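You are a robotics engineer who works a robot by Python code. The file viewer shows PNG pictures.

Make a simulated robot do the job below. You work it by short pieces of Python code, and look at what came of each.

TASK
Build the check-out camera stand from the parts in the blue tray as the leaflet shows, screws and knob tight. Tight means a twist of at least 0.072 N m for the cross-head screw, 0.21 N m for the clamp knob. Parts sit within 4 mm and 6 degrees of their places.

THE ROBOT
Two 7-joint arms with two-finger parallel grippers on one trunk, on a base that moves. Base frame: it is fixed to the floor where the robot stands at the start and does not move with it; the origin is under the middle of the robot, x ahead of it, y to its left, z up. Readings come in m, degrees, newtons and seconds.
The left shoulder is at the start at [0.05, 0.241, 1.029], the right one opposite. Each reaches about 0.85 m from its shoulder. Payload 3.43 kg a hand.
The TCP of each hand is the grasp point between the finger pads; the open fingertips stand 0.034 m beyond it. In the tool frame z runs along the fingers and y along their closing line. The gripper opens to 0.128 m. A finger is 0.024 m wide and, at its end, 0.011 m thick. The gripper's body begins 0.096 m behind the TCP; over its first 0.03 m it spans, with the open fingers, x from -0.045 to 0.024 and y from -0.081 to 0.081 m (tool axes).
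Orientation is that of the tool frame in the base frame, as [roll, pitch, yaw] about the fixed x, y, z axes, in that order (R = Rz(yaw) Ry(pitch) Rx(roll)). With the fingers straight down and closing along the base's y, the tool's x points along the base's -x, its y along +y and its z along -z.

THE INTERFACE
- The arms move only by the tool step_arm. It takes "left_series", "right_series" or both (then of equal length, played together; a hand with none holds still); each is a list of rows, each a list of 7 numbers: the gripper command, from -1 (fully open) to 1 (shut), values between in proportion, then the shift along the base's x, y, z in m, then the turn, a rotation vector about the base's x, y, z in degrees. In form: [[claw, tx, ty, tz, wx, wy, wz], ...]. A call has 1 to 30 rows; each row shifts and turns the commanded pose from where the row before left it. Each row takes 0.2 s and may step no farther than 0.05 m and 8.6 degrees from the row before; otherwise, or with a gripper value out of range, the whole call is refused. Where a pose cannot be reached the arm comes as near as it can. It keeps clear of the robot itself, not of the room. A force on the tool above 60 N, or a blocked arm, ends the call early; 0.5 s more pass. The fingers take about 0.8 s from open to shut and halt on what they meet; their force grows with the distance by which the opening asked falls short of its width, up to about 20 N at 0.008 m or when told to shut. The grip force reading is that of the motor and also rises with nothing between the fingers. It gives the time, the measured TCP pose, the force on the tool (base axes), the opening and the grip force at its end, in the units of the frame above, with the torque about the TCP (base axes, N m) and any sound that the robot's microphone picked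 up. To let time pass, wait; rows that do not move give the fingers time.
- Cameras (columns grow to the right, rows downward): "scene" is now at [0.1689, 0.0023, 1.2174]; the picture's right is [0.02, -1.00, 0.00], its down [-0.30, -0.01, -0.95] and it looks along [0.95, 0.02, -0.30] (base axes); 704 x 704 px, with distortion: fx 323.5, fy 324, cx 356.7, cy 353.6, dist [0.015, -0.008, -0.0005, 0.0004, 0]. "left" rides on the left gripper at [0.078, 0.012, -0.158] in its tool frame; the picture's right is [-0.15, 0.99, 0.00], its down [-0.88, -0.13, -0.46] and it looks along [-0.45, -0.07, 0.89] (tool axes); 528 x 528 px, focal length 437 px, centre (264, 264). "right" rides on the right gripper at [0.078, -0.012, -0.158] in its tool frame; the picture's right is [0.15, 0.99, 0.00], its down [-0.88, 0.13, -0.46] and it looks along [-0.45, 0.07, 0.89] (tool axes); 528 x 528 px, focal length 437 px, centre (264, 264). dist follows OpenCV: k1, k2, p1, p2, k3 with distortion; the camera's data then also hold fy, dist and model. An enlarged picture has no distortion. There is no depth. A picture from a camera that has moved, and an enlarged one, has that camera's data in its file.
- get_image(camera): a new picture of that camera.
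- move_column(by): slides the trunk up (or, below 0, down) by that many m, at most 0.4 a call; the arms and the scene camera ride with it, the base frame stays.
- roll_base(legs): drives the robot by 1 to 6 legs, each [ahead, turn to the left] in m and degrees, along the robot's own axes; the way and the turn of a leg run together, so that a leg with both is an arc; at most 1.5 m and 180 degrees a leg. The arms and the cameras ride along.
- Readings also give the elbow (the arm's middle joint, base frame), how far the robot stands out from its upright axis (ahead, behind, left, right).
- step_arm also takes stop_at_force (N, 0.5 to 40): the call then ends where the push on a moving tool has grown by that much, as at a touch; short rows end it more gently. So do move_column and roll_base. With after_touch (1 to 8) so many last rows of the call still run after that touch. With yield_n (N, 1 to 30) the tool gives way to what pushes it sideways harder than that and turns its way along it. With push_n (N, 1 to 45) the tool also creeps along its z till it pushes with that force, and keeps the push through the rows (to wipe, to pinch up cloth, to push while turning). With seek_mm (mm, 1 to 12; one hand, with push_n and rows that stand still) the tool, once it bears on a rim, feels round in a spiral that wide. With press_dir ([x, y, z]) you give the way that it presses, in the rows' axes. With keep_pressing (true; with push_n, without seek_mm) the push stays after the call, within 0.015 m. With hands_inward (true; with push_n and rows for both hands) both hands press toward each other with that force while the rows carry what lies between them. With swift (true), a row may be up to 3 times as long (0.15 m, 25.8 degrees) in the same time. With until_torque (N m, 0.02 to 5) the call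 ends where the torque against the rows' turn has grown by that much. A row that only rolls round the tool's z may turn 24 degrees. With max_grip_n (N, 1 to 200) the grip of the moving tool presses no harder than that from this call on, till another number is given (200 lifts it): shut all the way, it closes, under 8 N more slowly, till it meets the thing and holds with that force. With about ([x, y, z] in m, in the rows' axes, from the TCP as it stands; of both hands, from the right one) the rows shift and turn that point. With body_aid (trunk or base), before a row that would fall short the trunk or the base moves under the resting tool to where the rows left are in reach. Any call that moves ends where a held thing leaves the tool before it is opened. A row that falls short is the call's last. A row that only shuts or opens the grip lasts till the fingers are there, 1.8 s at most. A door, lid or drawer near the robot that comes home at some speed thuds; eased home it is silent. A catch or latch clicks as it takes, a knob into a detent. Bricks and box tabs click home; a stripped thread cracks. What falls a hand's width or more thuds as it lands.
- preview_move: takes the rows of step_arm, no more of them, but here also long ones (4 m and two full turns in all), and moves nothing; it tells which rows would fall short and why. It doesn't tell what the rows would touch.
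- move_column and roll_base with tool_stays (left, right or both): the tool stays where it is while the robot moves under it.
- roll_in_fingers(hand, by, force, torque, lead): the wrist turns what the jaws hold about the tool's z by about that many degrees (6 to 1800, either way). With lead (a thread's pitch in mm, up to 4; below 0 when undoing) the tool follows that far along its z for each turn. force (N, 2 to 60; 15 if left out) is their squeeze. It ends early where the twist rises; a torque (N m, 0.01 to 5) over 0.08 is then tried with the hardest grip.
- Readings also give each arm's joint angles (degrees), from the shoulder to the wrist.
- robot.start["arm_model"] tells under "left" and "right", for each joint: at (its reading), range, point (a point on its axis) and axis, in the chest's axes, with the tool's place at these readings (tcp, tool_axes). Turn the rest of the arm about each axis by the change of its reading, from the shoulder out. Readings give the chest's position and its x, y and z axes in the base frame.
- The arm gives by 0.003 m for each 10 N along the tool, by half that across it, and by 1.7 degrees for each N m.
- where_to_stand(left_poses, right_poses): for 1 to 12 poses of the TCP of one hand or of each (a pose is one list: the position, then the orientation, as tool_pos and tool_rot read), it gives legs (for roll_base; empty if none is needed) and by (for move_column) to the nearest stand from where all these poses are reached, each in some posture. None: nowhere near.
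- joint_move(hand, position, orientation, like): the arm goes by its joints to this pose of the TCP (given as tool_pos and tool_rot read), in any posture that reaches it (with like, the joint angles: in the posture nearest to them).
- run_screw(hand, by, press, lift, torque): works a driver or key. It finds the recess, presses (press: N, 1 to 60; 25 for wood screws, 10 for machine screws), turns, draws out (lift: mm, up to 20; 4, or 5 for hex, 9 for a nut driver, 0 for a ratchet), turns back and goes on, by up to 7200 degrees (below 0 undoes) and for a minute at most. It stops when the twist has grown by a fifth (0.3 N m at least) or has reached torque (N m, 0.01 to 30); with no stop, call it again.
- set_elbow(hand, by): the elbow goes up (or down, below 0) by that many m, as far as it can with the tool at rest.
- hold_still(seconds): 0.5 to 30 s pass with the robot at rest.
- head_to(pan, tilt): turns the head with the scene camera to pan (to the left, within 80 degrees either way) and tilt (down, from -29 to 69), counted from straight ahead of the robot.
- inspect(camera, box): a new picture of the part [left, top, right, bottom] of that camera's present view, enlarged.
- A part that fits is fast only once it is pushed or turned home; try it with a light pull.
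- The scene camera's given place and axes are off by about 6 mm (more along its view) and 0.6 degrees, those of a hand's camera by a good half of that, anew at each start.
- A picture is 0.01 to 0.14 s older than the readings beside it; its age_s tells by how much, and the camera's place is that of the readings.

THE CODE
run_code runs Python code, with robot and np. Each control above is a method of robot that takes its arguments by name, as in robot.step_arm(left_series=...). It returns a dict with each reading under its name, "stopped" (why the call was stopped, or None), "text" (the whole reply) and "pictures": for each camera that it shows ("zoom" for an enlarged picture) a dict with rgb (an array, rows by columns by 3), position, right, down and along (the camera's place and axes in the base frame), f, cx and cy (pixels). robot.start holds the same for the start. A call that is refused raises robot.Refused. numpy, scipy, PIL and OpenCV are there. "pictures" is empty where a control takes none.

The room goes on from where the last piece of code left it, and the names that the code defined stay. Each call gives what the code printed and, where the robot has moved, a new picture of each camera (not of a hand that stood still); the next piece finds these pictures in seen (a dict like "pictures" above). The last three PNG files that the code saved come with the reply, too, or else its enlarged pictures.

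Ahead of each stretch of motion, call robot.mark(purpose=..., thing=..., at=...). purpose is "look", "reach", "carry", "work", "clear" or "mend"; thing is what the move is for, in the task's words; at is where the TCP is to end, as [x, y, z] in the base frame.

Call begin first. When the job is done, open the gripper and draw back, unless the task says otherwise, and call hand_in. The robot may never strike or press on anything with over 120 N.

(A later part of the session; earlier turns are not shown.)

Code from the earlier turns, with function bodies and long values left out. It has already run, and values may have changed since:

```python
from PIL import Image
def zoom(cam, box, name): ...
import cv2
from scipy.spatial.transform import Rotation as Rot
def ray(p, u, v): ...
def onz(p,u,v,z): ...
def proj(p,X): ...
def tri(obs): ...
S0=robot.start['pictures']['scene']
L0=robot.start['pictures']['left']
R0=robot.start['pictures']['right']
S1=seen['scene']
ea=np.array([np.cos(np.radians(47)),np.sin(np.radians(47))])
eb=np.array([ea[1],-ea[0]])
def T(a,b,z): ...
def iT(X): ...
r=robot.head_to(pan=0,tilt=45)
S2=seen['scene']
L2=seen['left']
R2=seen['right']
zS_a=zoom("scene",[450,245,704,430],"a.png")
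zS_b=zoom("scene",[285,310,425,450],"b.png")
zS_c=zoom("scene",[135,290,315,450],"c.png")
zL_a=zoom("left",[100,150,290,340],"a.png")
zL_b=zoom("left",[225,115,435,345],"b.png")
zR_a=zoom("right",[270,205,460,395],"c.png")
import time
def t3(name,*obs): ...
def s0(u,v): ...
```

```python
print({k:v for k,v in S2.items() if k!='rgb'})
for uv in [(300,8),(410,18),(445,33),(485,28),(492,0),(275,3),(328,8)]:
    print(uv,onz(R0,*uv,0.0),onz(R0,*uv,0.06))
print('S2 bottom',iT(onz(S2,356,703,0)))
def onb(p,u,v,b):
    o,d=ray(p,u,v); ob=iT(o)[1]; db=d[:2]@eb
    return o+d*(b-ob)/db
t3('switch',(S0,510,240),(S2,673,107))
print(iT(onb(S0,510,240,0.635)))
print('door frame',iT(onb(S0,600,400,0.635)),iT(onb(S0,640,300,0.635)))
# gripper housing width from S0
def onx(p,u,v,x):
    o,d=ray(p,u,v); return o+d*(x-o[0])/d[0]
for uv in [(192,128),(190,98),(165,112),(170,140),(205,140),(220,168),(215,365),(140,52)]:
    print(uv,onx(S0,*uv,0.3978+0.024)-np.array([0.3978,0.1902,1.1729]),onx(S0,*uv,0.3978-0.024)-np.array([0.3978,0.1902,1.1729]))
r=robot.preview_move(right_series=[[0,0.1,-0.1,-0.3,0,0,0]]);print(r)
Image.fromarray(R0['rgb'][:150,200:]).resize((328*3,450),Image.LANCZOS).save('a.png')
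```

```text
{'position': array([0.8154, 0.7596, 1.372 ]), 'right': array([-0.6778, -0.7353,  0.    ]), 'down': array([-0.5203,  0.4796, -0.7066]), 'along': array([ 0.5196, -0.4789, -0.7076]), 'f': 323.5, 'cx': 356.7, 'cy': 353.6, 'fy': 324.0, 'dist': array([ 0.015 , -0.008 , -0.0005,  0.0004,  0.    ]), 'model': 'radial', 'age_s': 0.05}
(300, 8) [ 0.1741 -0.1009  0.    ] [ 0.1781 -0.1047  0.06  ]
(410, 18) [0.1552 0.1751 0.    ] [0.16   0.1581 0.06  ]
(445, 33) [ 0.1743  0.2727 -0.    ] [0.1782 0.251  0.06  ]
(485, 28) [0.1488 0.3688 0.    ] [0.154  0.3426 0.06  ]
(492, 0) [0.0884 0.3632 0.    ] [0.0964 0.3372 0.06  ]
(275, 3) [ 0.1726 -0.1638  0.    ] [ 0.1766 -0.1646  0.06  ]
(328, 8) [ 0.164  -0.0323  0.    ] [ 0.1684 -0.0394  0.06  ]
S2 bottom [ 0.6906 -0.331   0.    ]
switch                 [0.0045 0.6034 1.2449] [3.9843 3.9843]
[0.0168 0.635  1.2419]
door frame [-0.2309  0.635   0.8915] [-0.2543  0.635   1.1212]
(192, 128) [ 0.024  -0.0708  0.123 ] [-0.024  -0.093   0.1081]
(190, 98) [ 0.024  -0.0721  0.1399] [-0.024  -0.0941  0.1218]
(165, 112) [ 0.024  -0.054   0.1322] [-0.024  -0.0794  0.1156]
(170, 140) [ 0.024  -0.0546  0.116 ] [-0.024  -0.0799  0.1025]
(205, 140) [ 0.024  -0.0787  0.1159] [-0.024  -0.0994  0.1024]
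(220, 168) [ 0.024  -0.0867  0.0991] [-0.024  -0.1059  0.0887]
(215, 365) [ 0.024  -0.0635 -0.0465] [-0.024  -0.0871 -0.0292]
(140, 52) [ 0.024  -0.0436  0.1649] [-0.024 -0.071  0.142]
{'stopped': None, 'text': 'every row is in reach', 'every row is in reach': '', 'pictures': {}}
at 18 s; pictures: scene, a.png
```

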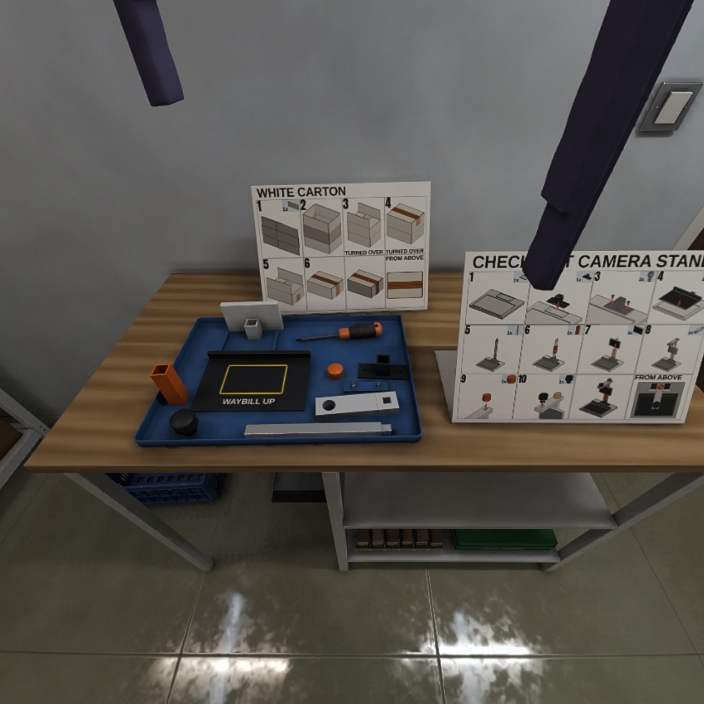

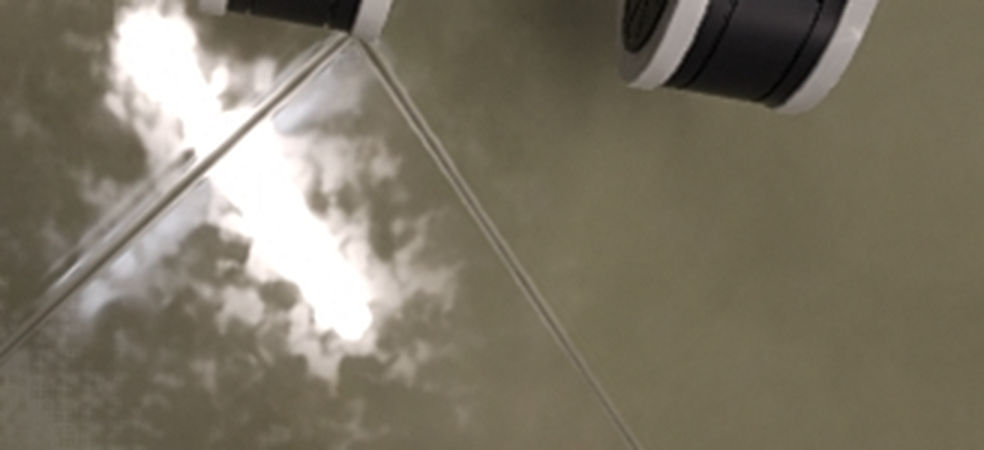

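```python
from scipy.optimize import least_squares
AM=robot.start['arm_model']
def fk(hand,q):
    m=AM[hand]; R=np.eye(3); t=np.zeros(3); pts=[]
    for i in range(7):
        p=np.array(m['point'][i]); ax=np.array(m['axis'][i]); ax=ax/np.linalg.norm(ax)
        pts.append(R@p+t)
        Ri=Rot.from_rotvec(ax*np.radians(q[i]-m['at'][i])).as_matrix()
        t=R@(p-Ri@p)+t; R=R@Ri
    return R@np.array(m['tcp'])+t, R@np.array(m['tool_axes']).T, np.array(pts)
for h in ('left','right'):
    p,R,pts=fk(h,[0,0,0,0,0,0,0]); print(h,p,'\n',R,'\n',pts)
    p,R,pts=fk(h,[0,0,0,90,0,0,0]); print(h,p,'\n',R)
```

```text
left [ 0.0498  0.2414 -0.846 ] 
 [[-1.     -0.     -0.0001]
 [-0.      1.      0.0002]
 [ 0.0001  0.0002 -1.    ]] 
 [[ 0.05    0.1768  0.    ]
 [ 0.05    0.2412  0.    ]
 [ 0.05    0.2412 -0.093 ]
 [ 0.0699  0.2412 -0.3099]
 [ 0.0498  0.2413 -0.406 ]
 [ 0.0498  0.2413 -0.61  ]
 [ 0.0498  0.2413 -0.665 ]]
left [ 0.606   0.2413 -0.33  ] 
 [[-0.0001 -0.0001  1.    ]
 [ 0.0002  1.      0.0001]
 [-1.      0.0002 -0.0001]]
right [ 0.05   -0.2412 -0.8461] 
 [[-1.      0.0001 -0.0001]
 [ 0.0001  1.      0.    ]
 [ 0.0001  0.     -1.    ]] 
 [[ 0.05   -0.1767  0.    ]
 [ 0.05   -0.2411  0.    ]
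 [ 0.0499 -0.2412 -0.0931]
 [ 0.07   -0.2413 -0.31  ]
 [ 0.05   -0.2413 -0.406 ]
 [ 0.05   -0.2412 -0.6101]
 [ 0.05   -0.2412 -0.6651]]
right [ 0.606  -0.2412 -0.33  ] 
 [[-0.0001  0.      1.    ]
 [ 0.      1.     -0.    ]
 [-1.      0.     -0.0001]]
at 18 s; pictures: none, as the robot has not moved
```

```python
LIM={h:np.array(AM[h]['range']) for h in AM}
def ik(hand,p,R,q0,wq=1e-3,sw=None):
    def f(q):
        pp,RR,pts=fk(hand,q)
        e=[*(pp-p)*10,*Rot.from_matrix(RR@R.T).as_rotvec(),*(np.radians(q-q0)*wq)]
        if sw is not None: e.append(0.3*np.radians(((swivel(hand,pts)-sw+180)%360)-180))
        return e
    q0=np.clip(np.array(q0,float),LIM[hand][:,0]+.01,LIM[hand][:,1]-.01)
    s=least_squares(f,q0,bounds=(LIM[hand][:,0],LIM[hand][:,1]),x_scale=50,max_nfev=80)
    pp,RR,pts=fk(hand,s.x)
    return s.x,np.linalg.norm(pp-p),np.degrees(Rot.from_matrix(RR@R.T).magnitude()),pts
def swivel(hand,pts):
    S,E,W=pts[1],pts[3],pts[5]; n=(W-S)/np.linalg.norm(W-S)
    dn=np.array([0,0,-1.]); dn-=n*(dn@n); dn/=np.linalg.norm(dn)
    out=np.cross(dn,n)*(1 if hand=='right' else -1)
    e=E-S; return np.degrees(np.arctan2(e@out,e@dn))
# table-frame helpers (3D, right-handed: X=+b, Y=+a, Z up)
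A3=np.array([*ea,0]);B3=np.array([*eb,0]);Z3=np.array([0,0,1.])
def vec(a,b,z): return a*A3+b*B3+z*Z3
def toolR(zdir,xdir):
    z=np.array(zdir,float);z/=np.linalg.norm(z);x=np.array(xdir,float);x=x-z*(x@z);x/=np.linalg.norm(x)
    return np.column_stack([x,np.cross(z,x),z])
def chest(a,b,phi,z=1.2284):
    f=vec(np.cos(np.radians(phi)),np.sin(np.radians(phi)),0)
    return T(a,b,z),np.column_stack([f,np.cross(Z3,f),Z3])
def fam(hand,stand,P,R,sws=(0,30,60,90,120),seeds=None):
    c,Rc=chest(*stand); p=Rc.T@(P-c); Rr=Rc.T@R
    sg=1
    for sw in sws:
        best=None
        for q0 in seeds or ([60,30,-30,70,-70,90,-90],):
            q,ep,er,pts=ik(hand,p,Rr,q0,sw=sw)
            if best is None or ep+er*0.01<best[1]+best[2]*0.01: best=(q,ep,er,pts)
        q,ep,er,pts=best
        print(' sw',sw,round(swivel(hand,pts)),q.round(0),'err',round(ep*1000,1),round(er,1),'elbow',iT(c+Rc@pts[3]).round(3))
for h in AM: print(h,swivel(h,fk(h,AM[h]['at'])[2]))
print('tray socket');fam('right',(0.72,-0.30,90),T(0.647,0.183,0.90),toolR(-Z3,-B3))
print('B');fam('right',(-0.28,0.03,-10),T(0.232,0.522,0.91),toolR(-Z3,-B3))
print('B');fam('right',(-0.28,0.03,-10),T(0.232,0.522,0.91),toolR(-Z3,-A3))
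print('B high');fam('right',(-0.28,0.03,-10),T(0.232,0.522,1.17),toolR(-Z3,-A3))
```

```text
left 114.01721031540448
right 92.42594588269294
tray socket
 sw 0 25 [  40.    5.  -35.   89. -151.  115. -139.] err 3.4 4.3 elbow [ 0.466 -0.038  1.002]
 sw 30 33 [  45.    7.  -42.   86. -144.  115. -134.] err 0.3 0.4 elbow [ 0.454 -0.02   1.021]
 sw 60 60 [  60.   18.  -65.   86. -120.  101. -121.] err 0.0 0.0 elbow [0.402 0.015 1.086]
 sw 90 90 [  81.   21.  -94.   86.  -98.   82. -114.] err 0.0 0.0 elbow [0.385 0.042 1.181]
 sw 120 120 [ 101.   15. -123.   86.  -76.   61. -116.] err 0.0 0.0 elbow [0.416 0.051 1.276]
B
 sw 0 18 [  26.   36.   24.   80. -158.  115. -109.] err 3.9 3.7 elbow [-0.036  0.426  1.016]
 sw 30 30 [  26.   44.   15.   77. -147.  114. -102.] err 0.0 0.0 elbow [-0.04   0.454  1.038]
 sw 60 60 [  24.   62.   -8.   77. -120.  101.  -88.] err 0.0 0.0 elbow [-0.065  0.513  1.101]
 sw 90 90 [ 53.  78. -59.  77. -96.  83. -83.] err 0.0 0.0 elbow [-0.065  0.541  1.186]
 sw 120 118 [ 120.   73. -147.   76.  -74.   66.  -84.] err 0.2 0.2 elbow [-0.043  0.53   1.265]
B
 sw 0 47 [  20.   53.    5.   82. -133.  107. -172.] err 4.6 9.5 elbow [-0.064  0.49   1.063]
 sw 30 55 [  21.   59.   -2.   81. -126.  103. -172.] err 3.1 6.5 elbow [-0.068  0.506  1.084]
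 sw 60 68 [  24.   67.  -15.   79. -115.   96. -172.] err 1.5 3.1 elbow [-0.071  0.525  1.12 ]
 sw 90 90 [  53.   78.  -60.   77.  -96.   83. -172.] err 0.2 0.4 elbow [-0.066  0.541  1.187]
 sw 120 117 [ 121.   73. -147.   78.  -76.   66. -172.] err 0.4 1.2 elbow [-0.045  0.531  1.265]
B high
 sw 0 62 [  91.   77.  -57.   76.  -98.  115. -172.] err 2.2 8.2 elbow [-0.053  0.538  1.241]
 sw 30 66 [ 103.   76.  -72.   74.  -96.  115. -172.] err 1.4 5.2 elbow [-0.05   0.535  1.255]
 sw 60 71 [ 113.   74.  -86.   71.  -93.  115. -172.] err 1.1 2.6 elbow [-0.045  0.531  1.27 ]
 sw 90 88 [ 141.   71. -126.   71.  -81.  107. -172.] err 1.5 2.6 elbow [-0.058  0.527  1.313]
 sw 120 100 [ 153.   65. -147.   70.  -72.  100. -172.] err 2.2 4.1 elbow [-0.063  0.517  1.346]
at 18 s; pictures: none, as the robot has not moved
```

```python
def rect_dist(P,o,u,v):
    d=P-o; s=np.clip(d@u/(u@u),0,1); t=np.clip(d@v/(v@v),0,1)
    return np.linalg.norm(d-np.outer(s,u)-np.outer(t,v),axis=1)
WALL=0.625
def clear(ptsW):
    S,E,W=ptsW[1],ptsW[3],ptsW[5]
    t=np.linspace(0,1,12)[:,None]
    P=np.vstack([S+(E-S)*t,E+(W-E)*t]); rad=np.r_[np.full(12,0.065),np.linspace(0.065,0.05,12)]
    Q=np.array([iT(x) for x in P])
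    lf=(rect_dist(Q,np.array([0.08,0.06,0.85]),np.array([0.435,0,0]),np.array([0,0.164,0.262]))-rad).min()
    lc=(rect_dist(Q,np.array([0.56,0.41,0.85]),np.array([0.40,0,0]),np.array([0,0.15,0.25]))-rad).min()
    wl=(WALL-Q[:,1]-rad).min()
    return np.array([lf,lc,wl])
def scan(hand,stand,P,R,sws=(30,60,90,110),q0=None,z=1.2284,verbose=True):
    c,Rc=chest(*stand,z=z); p=Rc.T@(P-c); Rr=Rc.T@R; out=[]
    q0=q0 if q0 is not None else [60,30,-50,80,-110,100,-100]
    for sw in sws:
        q,ep,er,pts=ik(hand,p,Rr,q0,sw=sw)
        cl=clear(c+pts@Rc.T)
        if verbose: print('   sw',round(swivel(hand,pts)),q.round(0),'err %.1f %.1f'%(ep*1000,er),'elbow',iT(c+Rc@pts[3]).round(2),'clr',cl.round(3))
RD=toolR(-Z3,-B3)
for st in [(0.69,-0.29,90),(0.82,-0.29,90),(0.9,-0.27,90)]:
    print('A',st);scan('right',st,T(0.647,0.183,0.90),RD)
for st in [(-0.28,0.0,-25),(-0.28,0.05,-35),(-0.28,-0.03,-10),(-0.25,-0.03,-20)]:
    print('B',st,'shoulder',iT(chest(*st)[0]+chest(*st)[1]@np.array([0.05,-0.241,0])))
    scan('right',st,T(0.232,0.522,0.90),RD);scan('right',st,T(0.232,0.522,1.2),RD,sws=(70,100))
```

```text
A (0.69, -0.29, 90)
   sw 33 [  46.    4.  -44.   85. -144.  115. -131.] err 0.3 0.4 elbow [ 0.44 -0.01  1.02] clr [0.044 0.292 0.392]
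   sw 60 [  61.   14.  -67.   85. -120.  101. -118.] err 0.0 0.0 elbow [0.39 0.03 1.09] clr [0.038 0.292 0.392]
   sw 90 [  81.   17.  -95.   85.  -98.   82. -111.] err 0.0 0.0 elbow [0.38 0.06 1.18] clr [0.045 0.292 0.392]
   sw 110 [  95.   14. -113.   85.  -83.   68. -111.] err 0.0 0.0 elbow [0.39 0.07 1.25] clr [0.056 0.292 0.392]
A (0.82, -0.29, 90)
   sw 39 [  40.   22.  -36.   97. -137.  115. -139.] err 0.7 1.1 elbow [ 0.47 -0.04  1.02] clr [0.06  0.294 0.394]
   sw 60 [  54.   32.  -57.   96. -120.  103. -129.] err 0.0 0.0 elbow [ 0.43 -0.01  1.08] clr [0.055 0.292 0.392]
   sw 90 [  79.   38.  -92.   96.  -99.   82. -121.] err 0.0 0.0 elbow [0.4  0.01 1.18] clr [0.06  0.292 0.392]
   sw 110 [  97.   34. -117.   96.  -86.   67. -121.] err 0.0 0.0 elbow [0.42 0.03 1.25] clr [0.068 0.292 0.392]
A (0.9, -0.27, 90)
   sw 41 [  33.   32.  -27.  103. -134.  115. -146.] err 0.8 1.4 elbow [ 0.5  -0.06  1.01] clr [0.071 0.295 0.396]
   sw 60 [  45.   43.  -46.  102. -119.  104. -137.] err 0.0 0.0 elbow [ 0.46 -0.04  1.07] clr [0.067 0.292 0.392]
   sw 90 [  77.   52.  -89.  102. -100.   82. -129.] err 0.0 0.0 elbow [ 0.43 -0.02  1.18] clr [0.07  0.292 0.392]
   sw 110 [ 100.   48. -120.  102.  -88.   66. -127.] err 0.0 0.0 elbow [ 0.44 -0.    1.26] clr [0.076 0.292 0.392]
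B (-0.28, 0.0, -25) shoulder [-0.1328  0.1973  1.2284]
   sw 30 [  -2.   47.   51.   79. -148.  114. -111.] err 0.0 0.0 elbow [-0.03  0.41  1.03] clr [0.114 0.282 0.053]
   sw 60 [ -25.   60.   46.   79. -120.  100.  -97.] err 0.0 0.0 elbow [-0.06  0.47  1.09] clr [0.146 0.282 0.053]
   sw 90 [ 118.  108. -124.   79.  -97.   82.  -91.] err 0.0 0.0 elbow [-0.06  0.5   1.18] clr [0.162 0.282 0.053]
   sw 110 [ 74. 103. -96.  79. -82.  69. -91.] err 0.0 0.0 elbow [-0.05  0.5   1.24] clr [0.166 0.282 0.053]
   sw 77 [ 39. 106. -17.  68. -86. 115. -94.] err 0.3 1.1 elbow [-0.04  0.48  1.3 ] clr [0.171 0.424 0.053]
   sw 100 [ 26. 117. -24.  67. -69. 104. -97.] err 0.0 0.0 elbow [-0.05  0.47  1.36] clr [0.177 0.421 0.053]
B (-0.28, 0.05, -35) shoulder [-0.1008  0.2187  1.2284]
   sw 36 [ 159.  139. -113.   91. -141.  115. -105.] err 0.5 0.8 elbow [-0.04  0.44  1.02] clr [0.114 0.285 0.053]
   sw 60 [ 137.  131. -115.   90. -120.  102.  -93.] err 0.0 0.0 elbow [-0.06  0.49  1.08] clr [0.134 0.282 0.053]
   sw 90 [ 105.  123. -111.   90.  -98.   82.  -86.] err 0.0 0.0 elbow [-0.07  0.52  1.18] clr [0.146 0.282 0.036]
   sw 110 [  79.  119. -103.   90.  -85.   68.  -85.] err 0.0 0.0 elbow [-0.05  0.52  1.25] clr [0.148 0.282 0.036]
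   sw 78 [ 65. 119. -43.  80. -81. 115. -87.] err 0.3 1.1 elbow [-0.04  0.51  1.3 ] clr [0.15  0.424 0.045]
   sw 100 [ 47. 129. -45.  79. -66. 103. -92.] err 0.0 0.0 elbow [-0.06  0.5   1.36] clr [0.15  0.421 0.053]
B (-0.28, -0.03, -10) shoulder [-0.1889  0.1987  1.2284]
   sw 30 [  29.   48.   16.   64. -149.  108. -111.] err 0.0 0.0 elbow [-0.04  0.41  1.06] clr [0.137 0.282 0.053]
   sw 60 [  27.   63.   -8.   64. -121.   97. -100.] err 0.0 0.0 elbow [-0.06  0.46  1.11] clr [0.17  0.282 0.053]
   sw 90 [ 51.  76. -57.  64. -95.  82. -95.] err 0.0 0.0 elbow [-0.06  0.48  1.18] clr [0.188 0.282 0.053]
   sw 110 [  97.   77. -119.   64.  -78.   71.  -95.] err 0.0 0.0 elbow [-0.05  0.48  1.23] clr [0.192 0.282 0.053]
   sw 75 [ 128.   68. -103.   51.  -94.  115. -100.] err 0.3 0.8 elbow [-0.03  0.46  1.31] clr [0.201 0.423 0.053]
   sw 100 [ 148.   62. -144.   50.  -72.  105. -102.] err 0.0 0.0 elbow [-0.05  0.45  1.35] clr [0.213 0.421 0.053]
B (-0.25, -0.03, -20) shoulder [-0.1206  0.1794  1.2284]
   sw 30 [   1.   48.   47.   78. -148.  114. -114.] err 0.0 0.0 elbow [-0.02  0.4   1.03] clr [0.1   0.282 0.053]
   sw 60 [ -21.   61.   41.   78. -120.  100. -100.] err 0.0 0.0 elbow [-0.06  0.45  1.09] clr [0.133 0.282 0.053]
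   sw 90 [-56.  75.  51.  78. -97.  82. -94.] err 0.0 0.0 elbow [-0.06  0.48  1.18] clr [0.15  0.282 0.053]
   sw 110 [ 70. 100. -92.  78. -81.  69. -94.] err 0.0 0.0 elbow [-0.05  0.48  1.24] clr [0.155 0.282 0.053]
   sw 77 [ 30. 104.  -8.  67. -87. 115. -97.] err 0.3 1.1 elbow [-0.04  0.47  1.3 ] clr [0.162 0.424 0.053]
   sw 100 [  20.  116.  -18.   66.  -69.  104. -100.] err 0.0 0.0 elbow [-0.05  0.45  1.36] clr [0.168 0.421 0.053]
at 18 s; pictures: none, as the robot has not moved
```

```python
import pickle,os
PICS={'S0':S0,'L0':L0,'R0':R0,'S1':S1,'S2':S2,'L2':L2,'R2':R2}
ST={}
def state(r):
    global CUR
    CUR=r
    x,y,h=r['robot x, y, heading']
    s=f"t {r['t']} stop {r['stopped']} | base {iT(np.array([x,y,0]))[:2].round(3)} phi {47-h:.1f} out {r['stands out']} cz {r['chest position'][2]}"
    for h in ('left','right'):
        s+=f"\n {h}: tcp {iT(np.array(r[h+'_tool_pos'])).round(4)} rot {np.array(r[h+'_tool_rot'])} gap {r[h+'_finger_gap']} gf {r[h+'_grasp_force']} F {np.array([np.array(r[h+'_wrist_force'])@A3,np.array(r[h+'_wrist_force'])@B3,r[h+'_wrist_force'][2]]).round(1)} q {np.array(r[h+'_joint angles']).round(0)} elb {iT(np.array(r[h+'_elbow'])).round(2)}"
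    known=('t','robot x, y, heading','stands out','chest position','chest axes','head pan, tilt','trunk travel left (down, up)')
    for ln in r['text'].split('\n'):
        k=ln.split(':')[0]
        if k not in known and not any(k==h+'_'+x for h in('left','right') for x in('tool_pos','tool_rot','wrist_force','wrist_torque','finger_gap','grasp_force','joint angles','elbow')): s+='\n >> '+ln
    print(s); return r
robot.mark(purpose="reach", thing="post socket", at=[*T(0.647,0.183,0.90)])
state(robot.roll_base(legs=[[0.135,0]]))
state(robot.head_to(pan=0,tilt=62))
```

```text
t 20.2 stop None | base [ 0.69  -0.304] phi 89.8 out [0.445, 0.28, 0.442, 0.485] cz 1.2289
 left: tcp [0.8812 0.0919 1.3733] rot [180.    0.  137.4] gap 0.1281 gf 0.1 F [ 0.8 -0.8  0.2] q [ 149.   28. -110.   72.  -43.  115. -135.] elb [ 1.06 -0.11  1.47]
 right: tcp [0.522  0.0297 1.296 ] rot [180.    0.  137.4] gap 0.1281 gf 0.1 F [ 1.2 -0.3 -0.8] q [ 129.   39.  -80.  101.  -50.  115. -106.] elb [ 0.27 -0.05  1.39]
t 21.4 stop None | base [ 0.69  -0.304] phi 89.8 out [0.445, 0.28, 0.442, 0.485] cz 1.2272
 left: tcp [0.8827 0.0931 1.3732] rot [180.    0.  137.4] gap 0.1281 gf 0.1 F [ 1.2 -0.5  0.2] q [ 149.   28. -110.   72.  -43.  115. -135.] elb [ 1.06 -0.11  1.47]
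 right: tcp [0.5232 0.0304 1.2947] rot [180.    0.  137.4] gap 0.1281 gf 0.1 F [-0.3 -0.   0.3] q [ 129.   39.  -80.  101.  -50.  115. -106.] elb [ 0.27 -0.05  1.39]
at 21 s; pictures: scene, right, left
```

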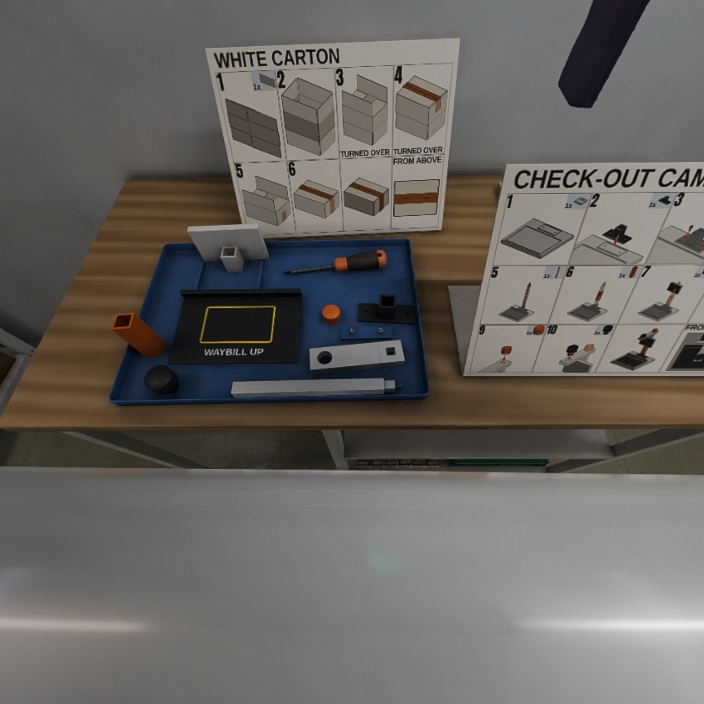

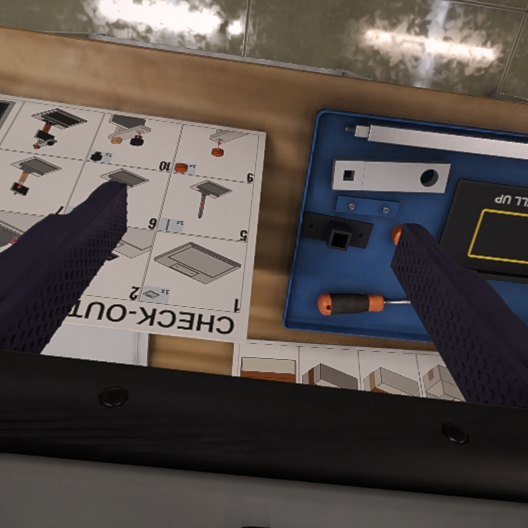

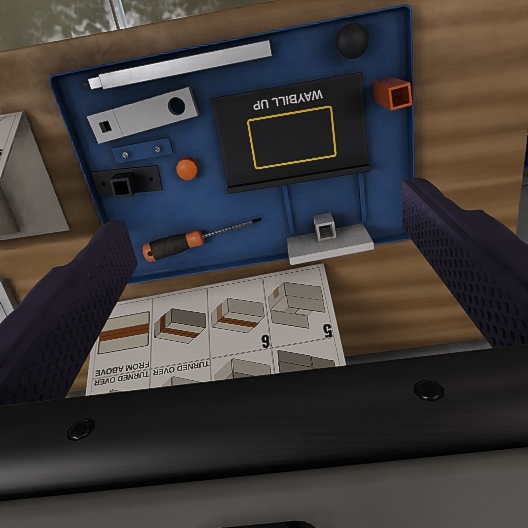

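```python
def mosaic(cam,n=2,box=None):
    W=704 if cam=='scene' else 528
    box=box or [0,0,W,W]; x0,y0,x1,y1=box
    s=max(x1-x0,y1-y0)/n; m=s*0.04; tiles=[]
    for j in range(int(np.ceil((y1-y0)/s-1e-6))):
        for i in range(int(np.ceil((x1-x0)/s-1e-6))):
            bx=[max(0,x0+i*s-m),max(0,y0+j*s-m),min(W,x0+(i+1)*s+m),min(W,y0+(j+1)*s+m)]
            tiles.append(robot.inspect(camera=cam,box=[int(round(b)) for b in bx])['pictures']['zoom'])
    f=float(np.median([t['f'] for t in tiles]))
    lo=np.min([[(0-t['cx'])/t['f'],(0-t['cy'])/t['f']] for t in tiles],0)
    hi=np.max([[(t['rgb'].shape[1]-t['cx'])/t['f'],(t['rgb'].shape[0]-t['cy'])/t['f']] for t in tiles],0)
    cx,cy=-lo*f; w,h=((hi-lo)*f).astype(int)
    img=np.zeros((h,w,3),np.float32); wt=np.zeros((h,w),np.float32)
    for t in tiles:
        k=f/t['f']; M=np.array([[k,0,cx-k*t['cx']+PO*(k-1)],[0,k,cy-k*t['cy']+PO*(k-1)]])
        a=cv2.warpAffine(t['rgb'].astype(np.float32),M,(w,h),flags=cv2.INTER_LINEAR)
        o=np.zeros(t['rgb'].shape[:2],np.float32);o[2:-2,2:-2]=1
        o=cv2.warpAffine(o,M,(w,h),flags=cv2.INTER_NEAREST)
        img+=a*o[...,None];wt+=o
    img=(img/np.maximum(wt,1)[...,None]).astype(np.uint8)
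    p={k:np.array(tiles[0][k]) for k in('position','right','down','along')}
    p.update(rgb=img,f=f,cx=cx,cy=cy,cam=cam,stand=STAND)
    if cam!='scene': p['tool']=pose(cam); p['gap']=CUR[cam+'_finger_gap']
    return p
PO=0.5; STAND=3
def pose(h,r=None):
    r=r or CUR
    return np.array(r[h+'_tool_pos'],float),Rot.from_euler('xyz',r[h+'_tool_rot'],degrees=True).as_matrix()
def quiet(): Image.fromarray(np.zeros((8,8,3),np.uint8)).save('q.png')
def claw(g): return float(np.clip(1-g/0.064,-1,1))
CL={'left':-1.0,'right':-1.0}
def plan(h,wps,v=0.035,w=7.0,nmin=2,start=None,ease=True,n=None):
    """wps: (pos,R or None,claw or None); smooth rows through them"""
    p0,R0_=start or pose(h); P=[p0];Rs=[Rot.from_matrix(R0_)];Cs=[CL[h]]
    for p,R,c in wps:
        P.append(np.array(p,float) if p is not None else P[-1]);Rs.append(Rot.from_matrix(R) if R is not None else Rs[-1]);Cs.append(c if c is not None else Cs[-1])
    d=[max(np.linalg.norm(P[i+1]-P[i])/v,np.degrees((Rs[i+1]*Rs[i].inv()).magnitude())/w,1e-6) for i in range(len(P)-1)]
    cum=np.r_[0,np.cumsum(d)]
    n=n or max(nmin,int(np.ceil(cum[-1]+(2 if ease else 0))))
    sp=np.ones(n)
    if ease and n>=4: sp[0]=0.5;sp[-1]=0.3;sp[-2]=0.7
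    s=np.cumsum(sp)/sp.sum()*cum[-1]
    rows=[];pp,RR=P[0],Rs[0]
    for x in s:
        i=min(np.searchsorted(cum,x-1e-9)-1,len(d)-1);i=max(i,0);u=(x-cum[i])/d[i]
        p=P[i]+(P[i+1]-P[i])*u;R=Rot.from_rotvec((Rs[i+1]*Rs[i].inv()).as_rotvec()*u)*Rs[i];c=Cs[i]+(Cs[i+1]-Cs[i])*u
        rows.append([float(np.clip(c,-1,1)),*map(float,p-pp),*map(float,np.degrees((R*RR.inv()).as_rotvec()))]);pp,RR=p,R
    return rows
def run(left=None,right=None,show=True,**kw):
    n=max(len(left or []),len(right or []));r=None
    ser={}
    for h,rows in(('left',left),('right',right)):
        if rows: ser[h]=rows+[[rows[-1][0],0,0,0,0,0,0]]*(n-len(rows))
    for i in range(0,n,30):
        r=robot.step_arm(**{h+'_series':s[i:i+30] for h,s in ser.items()},**kw)
        for h,s in ser.items(): CL[h]=s[min(i+29,n-1)][0]
        if r['stopped']: break
    global CUR; CUR=r
    if show: state(r)
    return r
def go(h,wps,v=0.035,w=7.0,nmin=2,ease=True,**kw):
    return run(**{h:plan(h,wps,v,w,nmin,ease=ease)},**kw)
M={}
M['S3']=mosaic('scene',4,[60,30,704,470]);M['L3']=mosaic('left',3,[0,0,528,400]);M['R3']=mosaic('right',3,[0,0,528,400])
print({k:(v['rgb'].shape,v['f']) for k,v in M.items()})
go('right',[(T(0.62,0.11,1.16),RD,claw(0.09)),(T(0.652,0.18,1.0),RD,claw(0.056))])
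M['R4']=mosaic('right',3,[0,0,528,400]);M['S4']=mosaic('scene',4,[60,30,704,470])
Image.fromarray(M['R4']['rgb']).save('a.png')
```

```text
{'S3': ((2023, 2674, 3), 1322.7), 'L3': ((1467, 1467, 3), 1215.1), 'R3': ((1467, 1467, 3), 1215.1)}
t 24.7 stop None | base [ 0.69  -0.304] phi 89.8 out [0.528, 0.28, 0.442, 0.371] cz 1.2303
 left: tcp [0.8827 0.0931 1.3732] rot [180.    0.  137.4] gap 0.1281 gf 0.2 F [ 0.9 -0.5 -0.4] q [ 149.   28. -110.   72.  -43.  115. -135.] elb [ 1.06 -0.11  1.47]
 right: tcp [0.6508 0.1808 0.9996] rot [180.    0.2 137.1] gap 0.0604 gf 0.1 F [ 0.1 -1.2  0.5] q [ 102.   16. -105.   85.  -77.   79. -113.] elb [0.39 0.05 1.29]
 >> right joints allow a turn about the tool's z of: [300.0, -60.0]
at 25 s; pictures: scene, right, a.png
```

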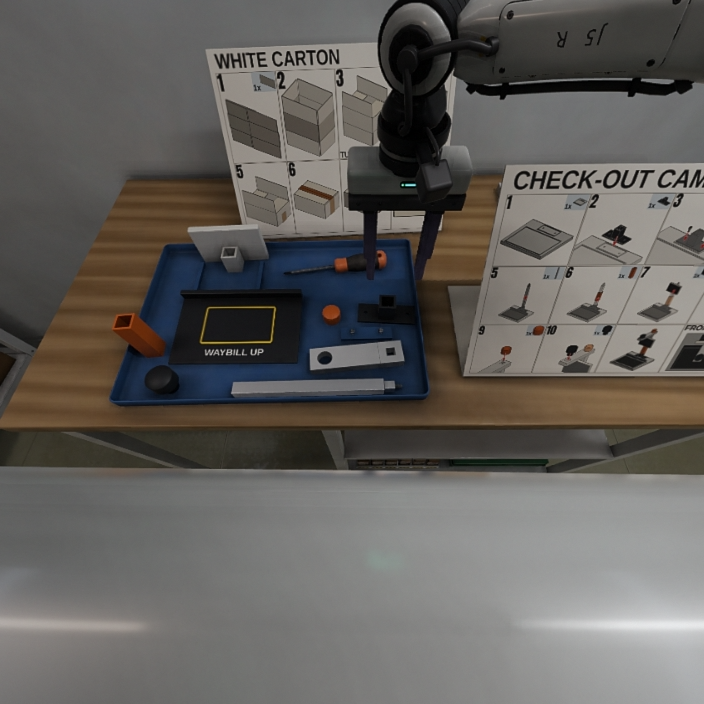

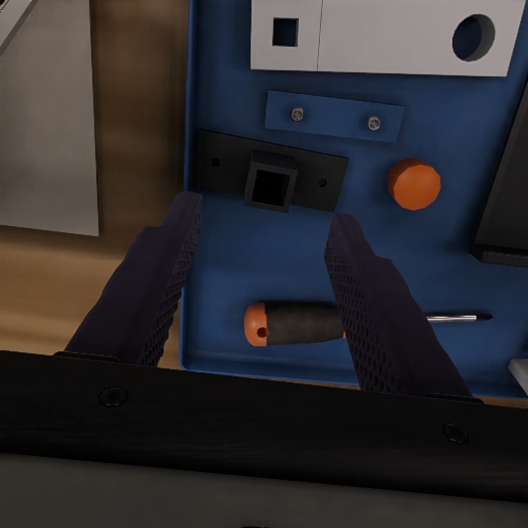

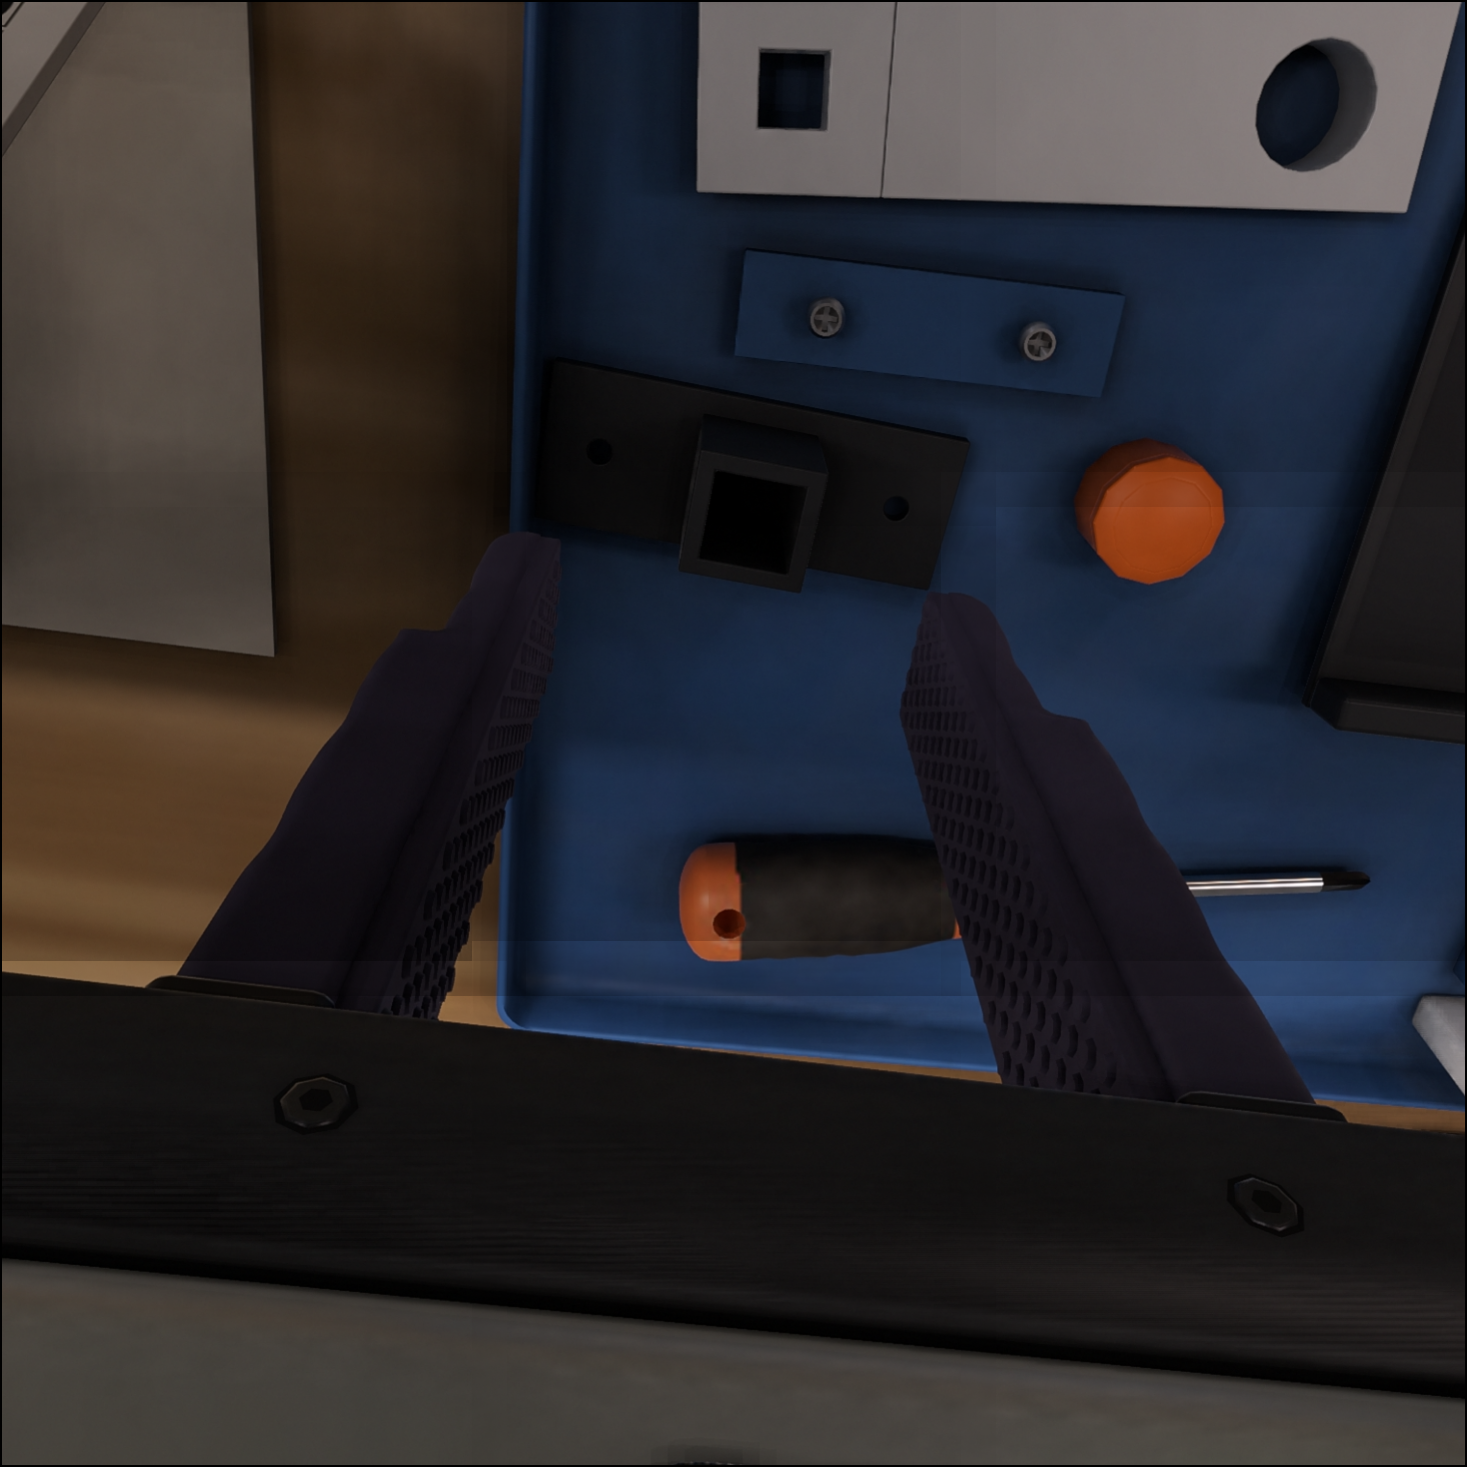

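```python
for k,(p,cam) in dict(zS_a=(zS_a,'scene'),zS_b=(zS_b,'scene'),zS_c=(zS_c,'scene'),zL_a=(zL_a,'left'),zL_b=(zL_b,'left'),zR_a=(zR_a,'right'),L2=(L2,'left'),R2=(R2,'right')).items():
    M[k]=dict(p,cam=cam,stand=2)
DEL={c:np.zeros(6) for c in('scene','left','right')}
def camRt(p,D=None):
    D=(D or DEL)[p['cam']]
    R=np.column_stack([p['right'],p['down'],p['along']]).astype(float)
    U,_,V=np.linalg.svd(R);R=U@V
    return R@Rot.from_rotvec(D[3:]).as_matrix(), np.array(p['position'])+R@D[:3]
def cor(p):
    R,t=camRt(p); q=dict(p); q.update(position=t,right=R[:,0],down=R[:,1],along=R[:,2]); return q
def planeH(p,o,eu,ev):
    """homography from plane coords (u,v) to array pixel coords"""
    R,t=camRt(p);K=np.array([[p['f'],0,p['cx']-PO],[0,p['f'],p['cy']-PO],[0,0,1]])
    return K@R.T@np.column_stack([eu,ev,o-t])
def ortho(p,o,eu,ev,size):
    H=planeH(p,o,eu,ev)
    im=cv2.warpPerspective(p['rgb'],H,size,flags=cv2.INTER_LINEAR|cv2.WARP_INVERSE_MAP)
    return im,H
px=0.0004
PL={'tray':(T(1.15,0.45,0.858),-A3*px,-B3*px,(1900,1150)),
    'leaf':(T(0.53,0.235,1.125),-A3*px,vec(0,-0.53,-0.848)*px,(1150,850)),
    'cart':(T(0.97,0.57,1.12),-A3*px,vec(0,-0.53,-0.848)*px,(1150,850))}
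sift=cv2.SIFT_create(contrastThreshold=0.015)
def feats(k,pl):
    im,H=ortho(M[k],*PL[pl]); g=cv2.cvtColor(im,cv2.COLOR_RGB2GRAY)
    mask=cv2.erode((g>0).astype(np.uint8),np.ones((25,25)))
    g=cv2.GaussianBlur(g,(0,0),1.0)
    g=(255*(g/255.)**0.6).astype(np.uint8)
    kp,de=sift.detectAndCompute(g,mask)
    if de is None or len(kp)<3: return None
    xy=np.array([q.pt for q in kp]); sz=np.array([q.size for q in kp]); an=np.array([q.angle for q in kp])
    uv=cv2.perspectiveTransform(xy[None],H)[0]+PO
    return xy,de,uv,sz,an
def match(keys,planes,gate=70):
    out=[]
    for pl in planes:
        F={k:feats(k,pl) for k in keys}
        for i,a in enumerate(keys):
            for b in keys[i+1:]:
                if F[a] is None or F[b] is None: continue
                if np.linalg.norm(np.array(M[a]['position'])-M[b]['position'])<0.02: continue
                A,B=F[a],F[b]
                for m,n in cv2.BFMatcher().knnMatch(A[1],B[1],k=2):
                    i1,i2=m.queryIdx,m.trainIdx
                    if m.distance<0.7*n.distance and np.linalg.norm(A[0][i1]-B[0][i2])<gate and A[3][i1]<25 and abs((A[4][i1]-B[4][i2]+180)%360-180)<15 and 0.7<A[3][i1]/B[3][i2]<1.4:
                        out.append((pl,a,b,*A[2][i1],*B[2][i2]))
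    return out
MT=match(list(M),list(PL))
from collections import Counter
print(Counter((m[0],m[1],m[2]) for m in MT))
Image.fromarray(np.vstack([ortho(M[k],*PL['tray'])[0][::2,::2] for k in('L3','R3')])).save('a.png')
```

```text
Counter({('leaf', 'S3', 'zS_a'): 605, ('leaf', 'S4', 'zS_a'): 581, ('cart', 'S3', 'L3'): 261, ('leaf', 'S3', 'R3'): 259, ('leaf', 'R3', 'S4'): 249, ('leaf', 'R3', 'zS_a'): 206, ('tray', 'S4', 'zS_c'): 143, ('tray', 'S3', 'zS_c'): 120, ('cart', 'L3', 'S4'): 110, ('tray', 'L3', 'S4'): 102, ('tray', 'L3', 'zL_b'): 99, ('tray', 'S3', 'L3'): 90, ('tray', 'S4', 'zL_b'): 84, ('tray', 'zS_c', 'zL_b'): 80, ('tray', 'S3', 'zL_b'): 79, ('tray', 'L3', 'zS_c'): 78, ('tray', 'S4', 'zS_a'): 67, ('tray', 'S3', 'zS_a'): 61, ('tray', 'L3', 'L2'): 61, ('tray', 'S3', 'zS_b'): 54, ('leaf', 'R3', 'R2'): 54, ('cart', 'L3', 'zS_c'): 54, ('leaf', 'zS_a', 'R2'): 52, ('tray', 'L3', 'zL_a'): 50, ('cart', 'L3', 'R3'): 50, ('tray', 'S4', 'L2'): 49, ('cart', 'S4', 'zS_c'): 48, ('cart', 'S3', 'zS_c'): 46, ('tray', 'S3', 'L2'): 45, ('tray', 'R3', 'zR_a'): 43, ('cart', 'S3', 'R3'): 41, ('tray', 'S4', 'zS_b'): 40, ('leaf', 'S3', 'R2'): 40, ('leaf', 'S4', 'R2'): 35, ('tray', 'S3', 'R3'): 34, ('tray', 'S3', 'zL_a'): 34, ('tray', 'R3', 'R2'): 33, ('tray', 'R3', 'zL_a'): 32, ('tray', 'S4', 'zL_a'): 32, ('tray', 'zS_c', 'L2'): 32, ('tray', 'R3', 'S4'): 31, ('tray', 'L3', 'R3'): 28, ('tray', 'S3', 'zR_a'): 25, ('tray', 'R3', 'zL_b'): 22, ('tray', 'zS_c', 'zL_a'): 22, ('tray', 'R3', 'zS_c'): 21, ('cart', 'R3', 'S4'): 21, ('cart', 'R3', 'L2'): 21, ('tray', 'S4', 'zR_a'): 19, ('tray', 'L2', 'R2'): 18, ('cart', 'R3', 'zS_c'): 18, ('tray', 'S3', 'R2'): 16, ('tray', 'R3', 'R4'): 16, ('tray', 'S4', 'R2'): 16, ('tray', 'zS_b', 'zR_a'): 16, ('cart', 'L3', 'L2'): 16, ('tray', 'R3', 'L2'): 15,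 ('tray', 'R3', 'zS_b'): 14, ('leaf', 'S4', 'L2'): 11, ('leaf', 'S3', 'L2'): 10, ('cart', 'S3', 'L2'): 10, ('tray', 'S3', 'R4'): 9, ('tray', 'L3', 'R4'): 9, ('leaf', 'R3', 'L2'): 9, ('leaf', 'L2', 'R2'): 9, ('tray', 'zS_b', 'R2'): 8, ('tray', 'L3', 'R2'): 7, ('tray', 'zS_b', 'zL_a'): 7, ('leaf', 'zS_a', 'L2'): 7, ('tray', 'R4', 'zR_a'): 6, ('tray', 'zL_a', 'zR_a'): 6, ('tray', 'zL_b', 'R2'): 6, ('tray', 'zS_b', 'L2'): 5, ('tray', 'zS_c', 'R2'): 5, ('leaf', 'L3', 'R3'): 5, ('leaf', 'L3', 'S4'): 5, ('cart', 'S4', 'L2'): 5, ('tray', 'R4', 'zS_b'): 4, ('tray', 'zR_a', 'L2'): 4, ('cart', 'zS_c', 'L2'): 4, ('tray', 'R4', 'S4'): 3, ('tray', 'zL_a', 'R2'): 3, ('leaf', 'S3', 'L3'): 3, ('tray', 'L3', 'zS_b'): 2, ('tray', 'L3', 'zR_a'): 2, ('tray', 'R4', 'zL_a'): 2, ('tray', 'zS_c', 'zR_a'): 2, ('tray', 'R4', 'L2'): 1, ('tray', 'R4', 'R2'): 1, ('tray', 'zS_a', 'L2'): 1, ('tray', 'zS_b', 'zL_b'): 1, ('cart', 'L3', 'zL_b'): 1, ('cart', 'zS_c', 'zL_b'): 1})
at 25 s; pictures: a.png
```

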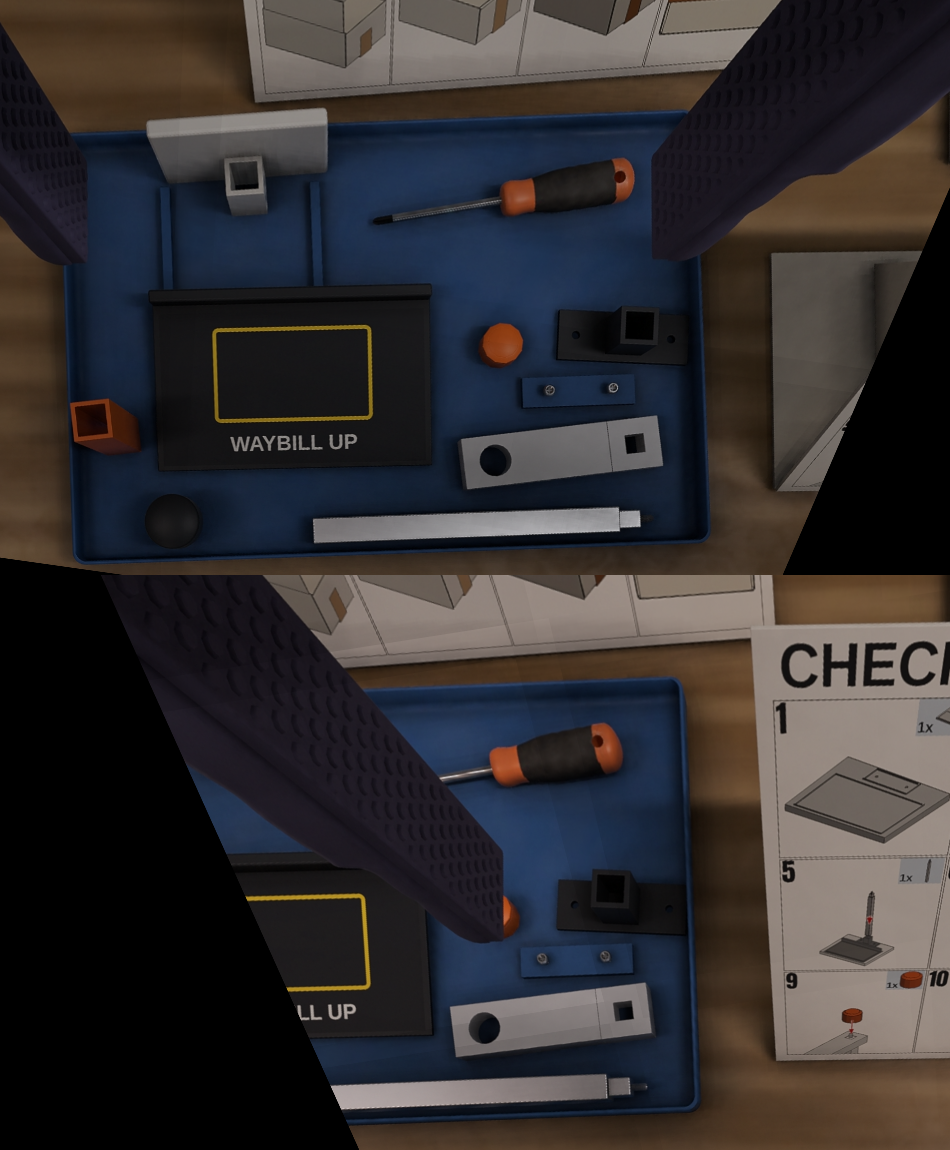

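```python
def tracks(MT):
    par={}
    def fd(x):
        while par.setdefault(x,x)!=x: x=par[x]
        return x
    for pl,a,b,u1,v1,u2,v2 in MT:
        par[fd((a,round(u1,2),round(v1,2)))]=fd((b,round(u2,2),round(v2,2)))
    G={}
    for x in list(par): G.setdefault(fd(x),[]).append(x)
    return [g for g in G.values() if len({x[0] for x in g})==len(g) and len(g)>=2]
CAMS=['scene','left','right']
SD={'scene':np.r_[[0.005]*2,0.009,[np.radians(0.5)]*3],'left':np.r_[[0.003]*3,[np.radians(0.35)]*3],'right':np.r_[[0.003]*3,[np.radians(0.35)]*3]}
def ba(TR,sp=0.0004,sr=0.05,ssp=0.002,ssr=0.15,sig=0.8,extra=None,ref=3,verbose=True):
    keys=sorted({o[0] for t in TR for o in t}); ki={k:i for i,k in enumerate(keys)}
    grp={};gi=[]
    for k in keys: gi.append(grp.setdefault((M[k]['cam'],tuple(np.round(M[k]['position'],4))),len(grp)))
    stands=sorted({M[k]['stand'] for k in keys}-{ref}); si={s:i for i,s in enumerate(stands)}
    ti=np.array([i for i,t in enumerate(TR) for o in t]); oi=np.array([ki[o[0]] for t in TR for o in t])
    uv=np.array([o[1:3] for t in TR for o in t]); ws=np.array([o[3] if len(o)>3 else 1.0 for t in TR for o in t])
    f=np.array([M[k]['f'] for k in keys])[oi]; c=np.array([[M[k]['cx'],M[k]['cy']] for k in keys])[oi]
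    xy=(uv-c)/f[:,None]; dc=np.c_[xy,np.ones(len(xy))]; dc/=np.linalg.norm(dc,axis=1)[:,None]
    ng=len(grp); W=np.ones(len(ti))
    def poses(x):
        D={cn:x[6*i:6*i+6]*SD[cn] for i,cn in enumerate(CAMS)}
        Rs=[];ts=[]
        for k,g in zip(keys,gi):
            R,t=camRt(M[k],D); e=x[18+6*g:24+6*g]
            R=Rot.from_rotvec(e[3:]*np.radians(sr)).as_matrix()@R; t=t+e[:3]*sp
            s=M[k]['stand']
            if s in si:
                e=x[18+6*ng+6*si[s]:24+6*ng+6*si[s]]; Q=Rot.from_rotvec(e[3:]*np.radians(ssr)*np.array([.3,.3,1])).as_matrix()
                R=Q@R; t=t+e[:3]*ssp*np.array([1,1,.3])
            Rs.append(R);ts.append(t)
        return D,np.array(Rs),np.array(ts)
    def res(x,full=False):
        D,Rs,ts=poses(x); R=Rs[oi];t=ts[oi]; d=np.einsum('nij,nj->ni',R,dc)
        Mx=(np.eye(3)-d[:,:,None]*d[:,None,:])*(W*ws**2*(f/1000/dist0)**2)[:,None,None]
        A=np.zeros((len(TR),3,3));b=np.zeros((len(TR),3));np.add.at(A,ti,Mx);np.add.at(b,ti,np.einsum('nij,nj->ni',Mx,t))
        X=np.linalg.solve(A+1e-12*np.eye(3),b[...,None])[...,0]
        pc=np.einsum('nji,nj->ni',R,X[ti]-t); e=(pc[:,:2]/pc[:,2:]-xy)*f[:,None]
        if full: return e,X,pc[:,2],D
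        out=[(e*(np.sqrt(W)*ws)[:,None]/sig).ravel(),x]
        if extra: out.append(extra(D))
        return np.concatenate(out)
    x=np.zeros(18+6*ng+6*len(stands)); dist0=np.full(len(ti),0.5)
    for it,cs in enumerate((20,6,2.5,1.5,1.2)):
        e,X,z,D=res(x,True); dist0=np.clip(z,0.1,3); en=np.linalg.norm(e,axis=1)
        tm=np.zeros(len(TR));np.maximum.at(tm,ti,en*ws)
        W=1/(1+(tm[ti]/cs)**2)**2+1e-6
        s=least_squares(res,x,max_nfev=4,method='trf'); x=s.x
    e,X,z,D=res(x,True); en=np.linalg.norm(e,axis=1)
    cov=np.sqrt(np.diag(np.linalg.inv(s.jac.T@s.jac)))
    if verbose:
        for i,cn in enumerate(CAMS): print(cn,'t mm',(D[cn][:3]*1000).round(2),'+-',(cov[6*i:6*i+3]*SD[cn][:3]*1000).round(2),'r deg',np.degrees(D[cn][3:]).round(3),'+-',np.degrees(cov[6*i+3:6*i+6]*SD[cn][3:]).round(3))
        for k in keys:
            m=(oi==ki[k]); g=gi[ki[k]]; print(' ',k,m.sum(),'med px %.2f'%np.median(en[m]),x[18+6*g:24+6*g].round(1))
        for s_ in stands: print(' stand',s_,x[18+6*ng+6*si[s_]:24+6*ng+6*si[s_]].round(1))
    return D,X
TR=tracks(MT);print(len(TR))
t0=time.time();D,X=ba(TR);print(time.time()-t0)
quiet()
```

```text
1411
scene t mm [-6.58 -0.17  6.02] +- [2.06 1.53 1.66] r deg [ 0.2   -1.216 -0.301] +- [0.111 0.098 0.153]
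left t mm [-1.46  0.18 -0.74] +- [2.05 1.7  1.69] r deg [-0.126  0.487  0.09 ] +- [0.128 0.114 0.151]
right t mm [-0.59 -2.32 -0.61] +- [2.01 1.59 1.69] r deg [-0.182  0.312  0.093] +- [0.113 0.104 0.156]
  L2 128 med px 0.21 [-0.6  0.2 -0.   0.2  0.7 -0.3]
  L3 406 med px 0.12 [ 0.5 -0.2  0.1 -0.1 -0.9  0.4]
  R2 124 med px 0.26 [ 0.2 -0.4  0.5 -0.8 -0.4  0.7]
  R3 447 med px 0.12 [ 0.3  1.  -0.1  1.3 -0.4 -0.6]
  R4 27 med px 0.17 [-0.6 -0.6 -0.4 -0.5  0.7 -0.1]
  S3 1008 med px 0.09 [-0.  -0.1  0.1 -0.1 -0.   0.3]
  S4 873 med px 0.10 [-0.1 -0.1  0.2  0.   0.   0.3]
  zL_a 57 med px 0.35 [-0.6  0.2 -0.   0.2  0.7 -0.3]
  zL_b 84 med px 0.17 [-0.6  0.2 -0.   0.2  0.7 -0.3]
  zR_a 55 med px 0.47 [ 0.2 -0.4  0.5 -0.8 -0.4  0.7]
  zS_a 654 med px 0.10 [ 0.3  0.2 -0.3  0.2 -0.2 -0.4]
  zS_b 59 med px 0.35 [ 0.3  0.2 -0.3  0.2 -0.2 -0.4]
  zS_c 160 med px 0.15 [ 0.3  0.2 -0.3  0.2 -0.2 -0.4]
 stand 2 [-0.1 -0.1  0.2 -0.3  0.1 -0.1]
8.703657150268555
at 25 s; pictures: q.png
```

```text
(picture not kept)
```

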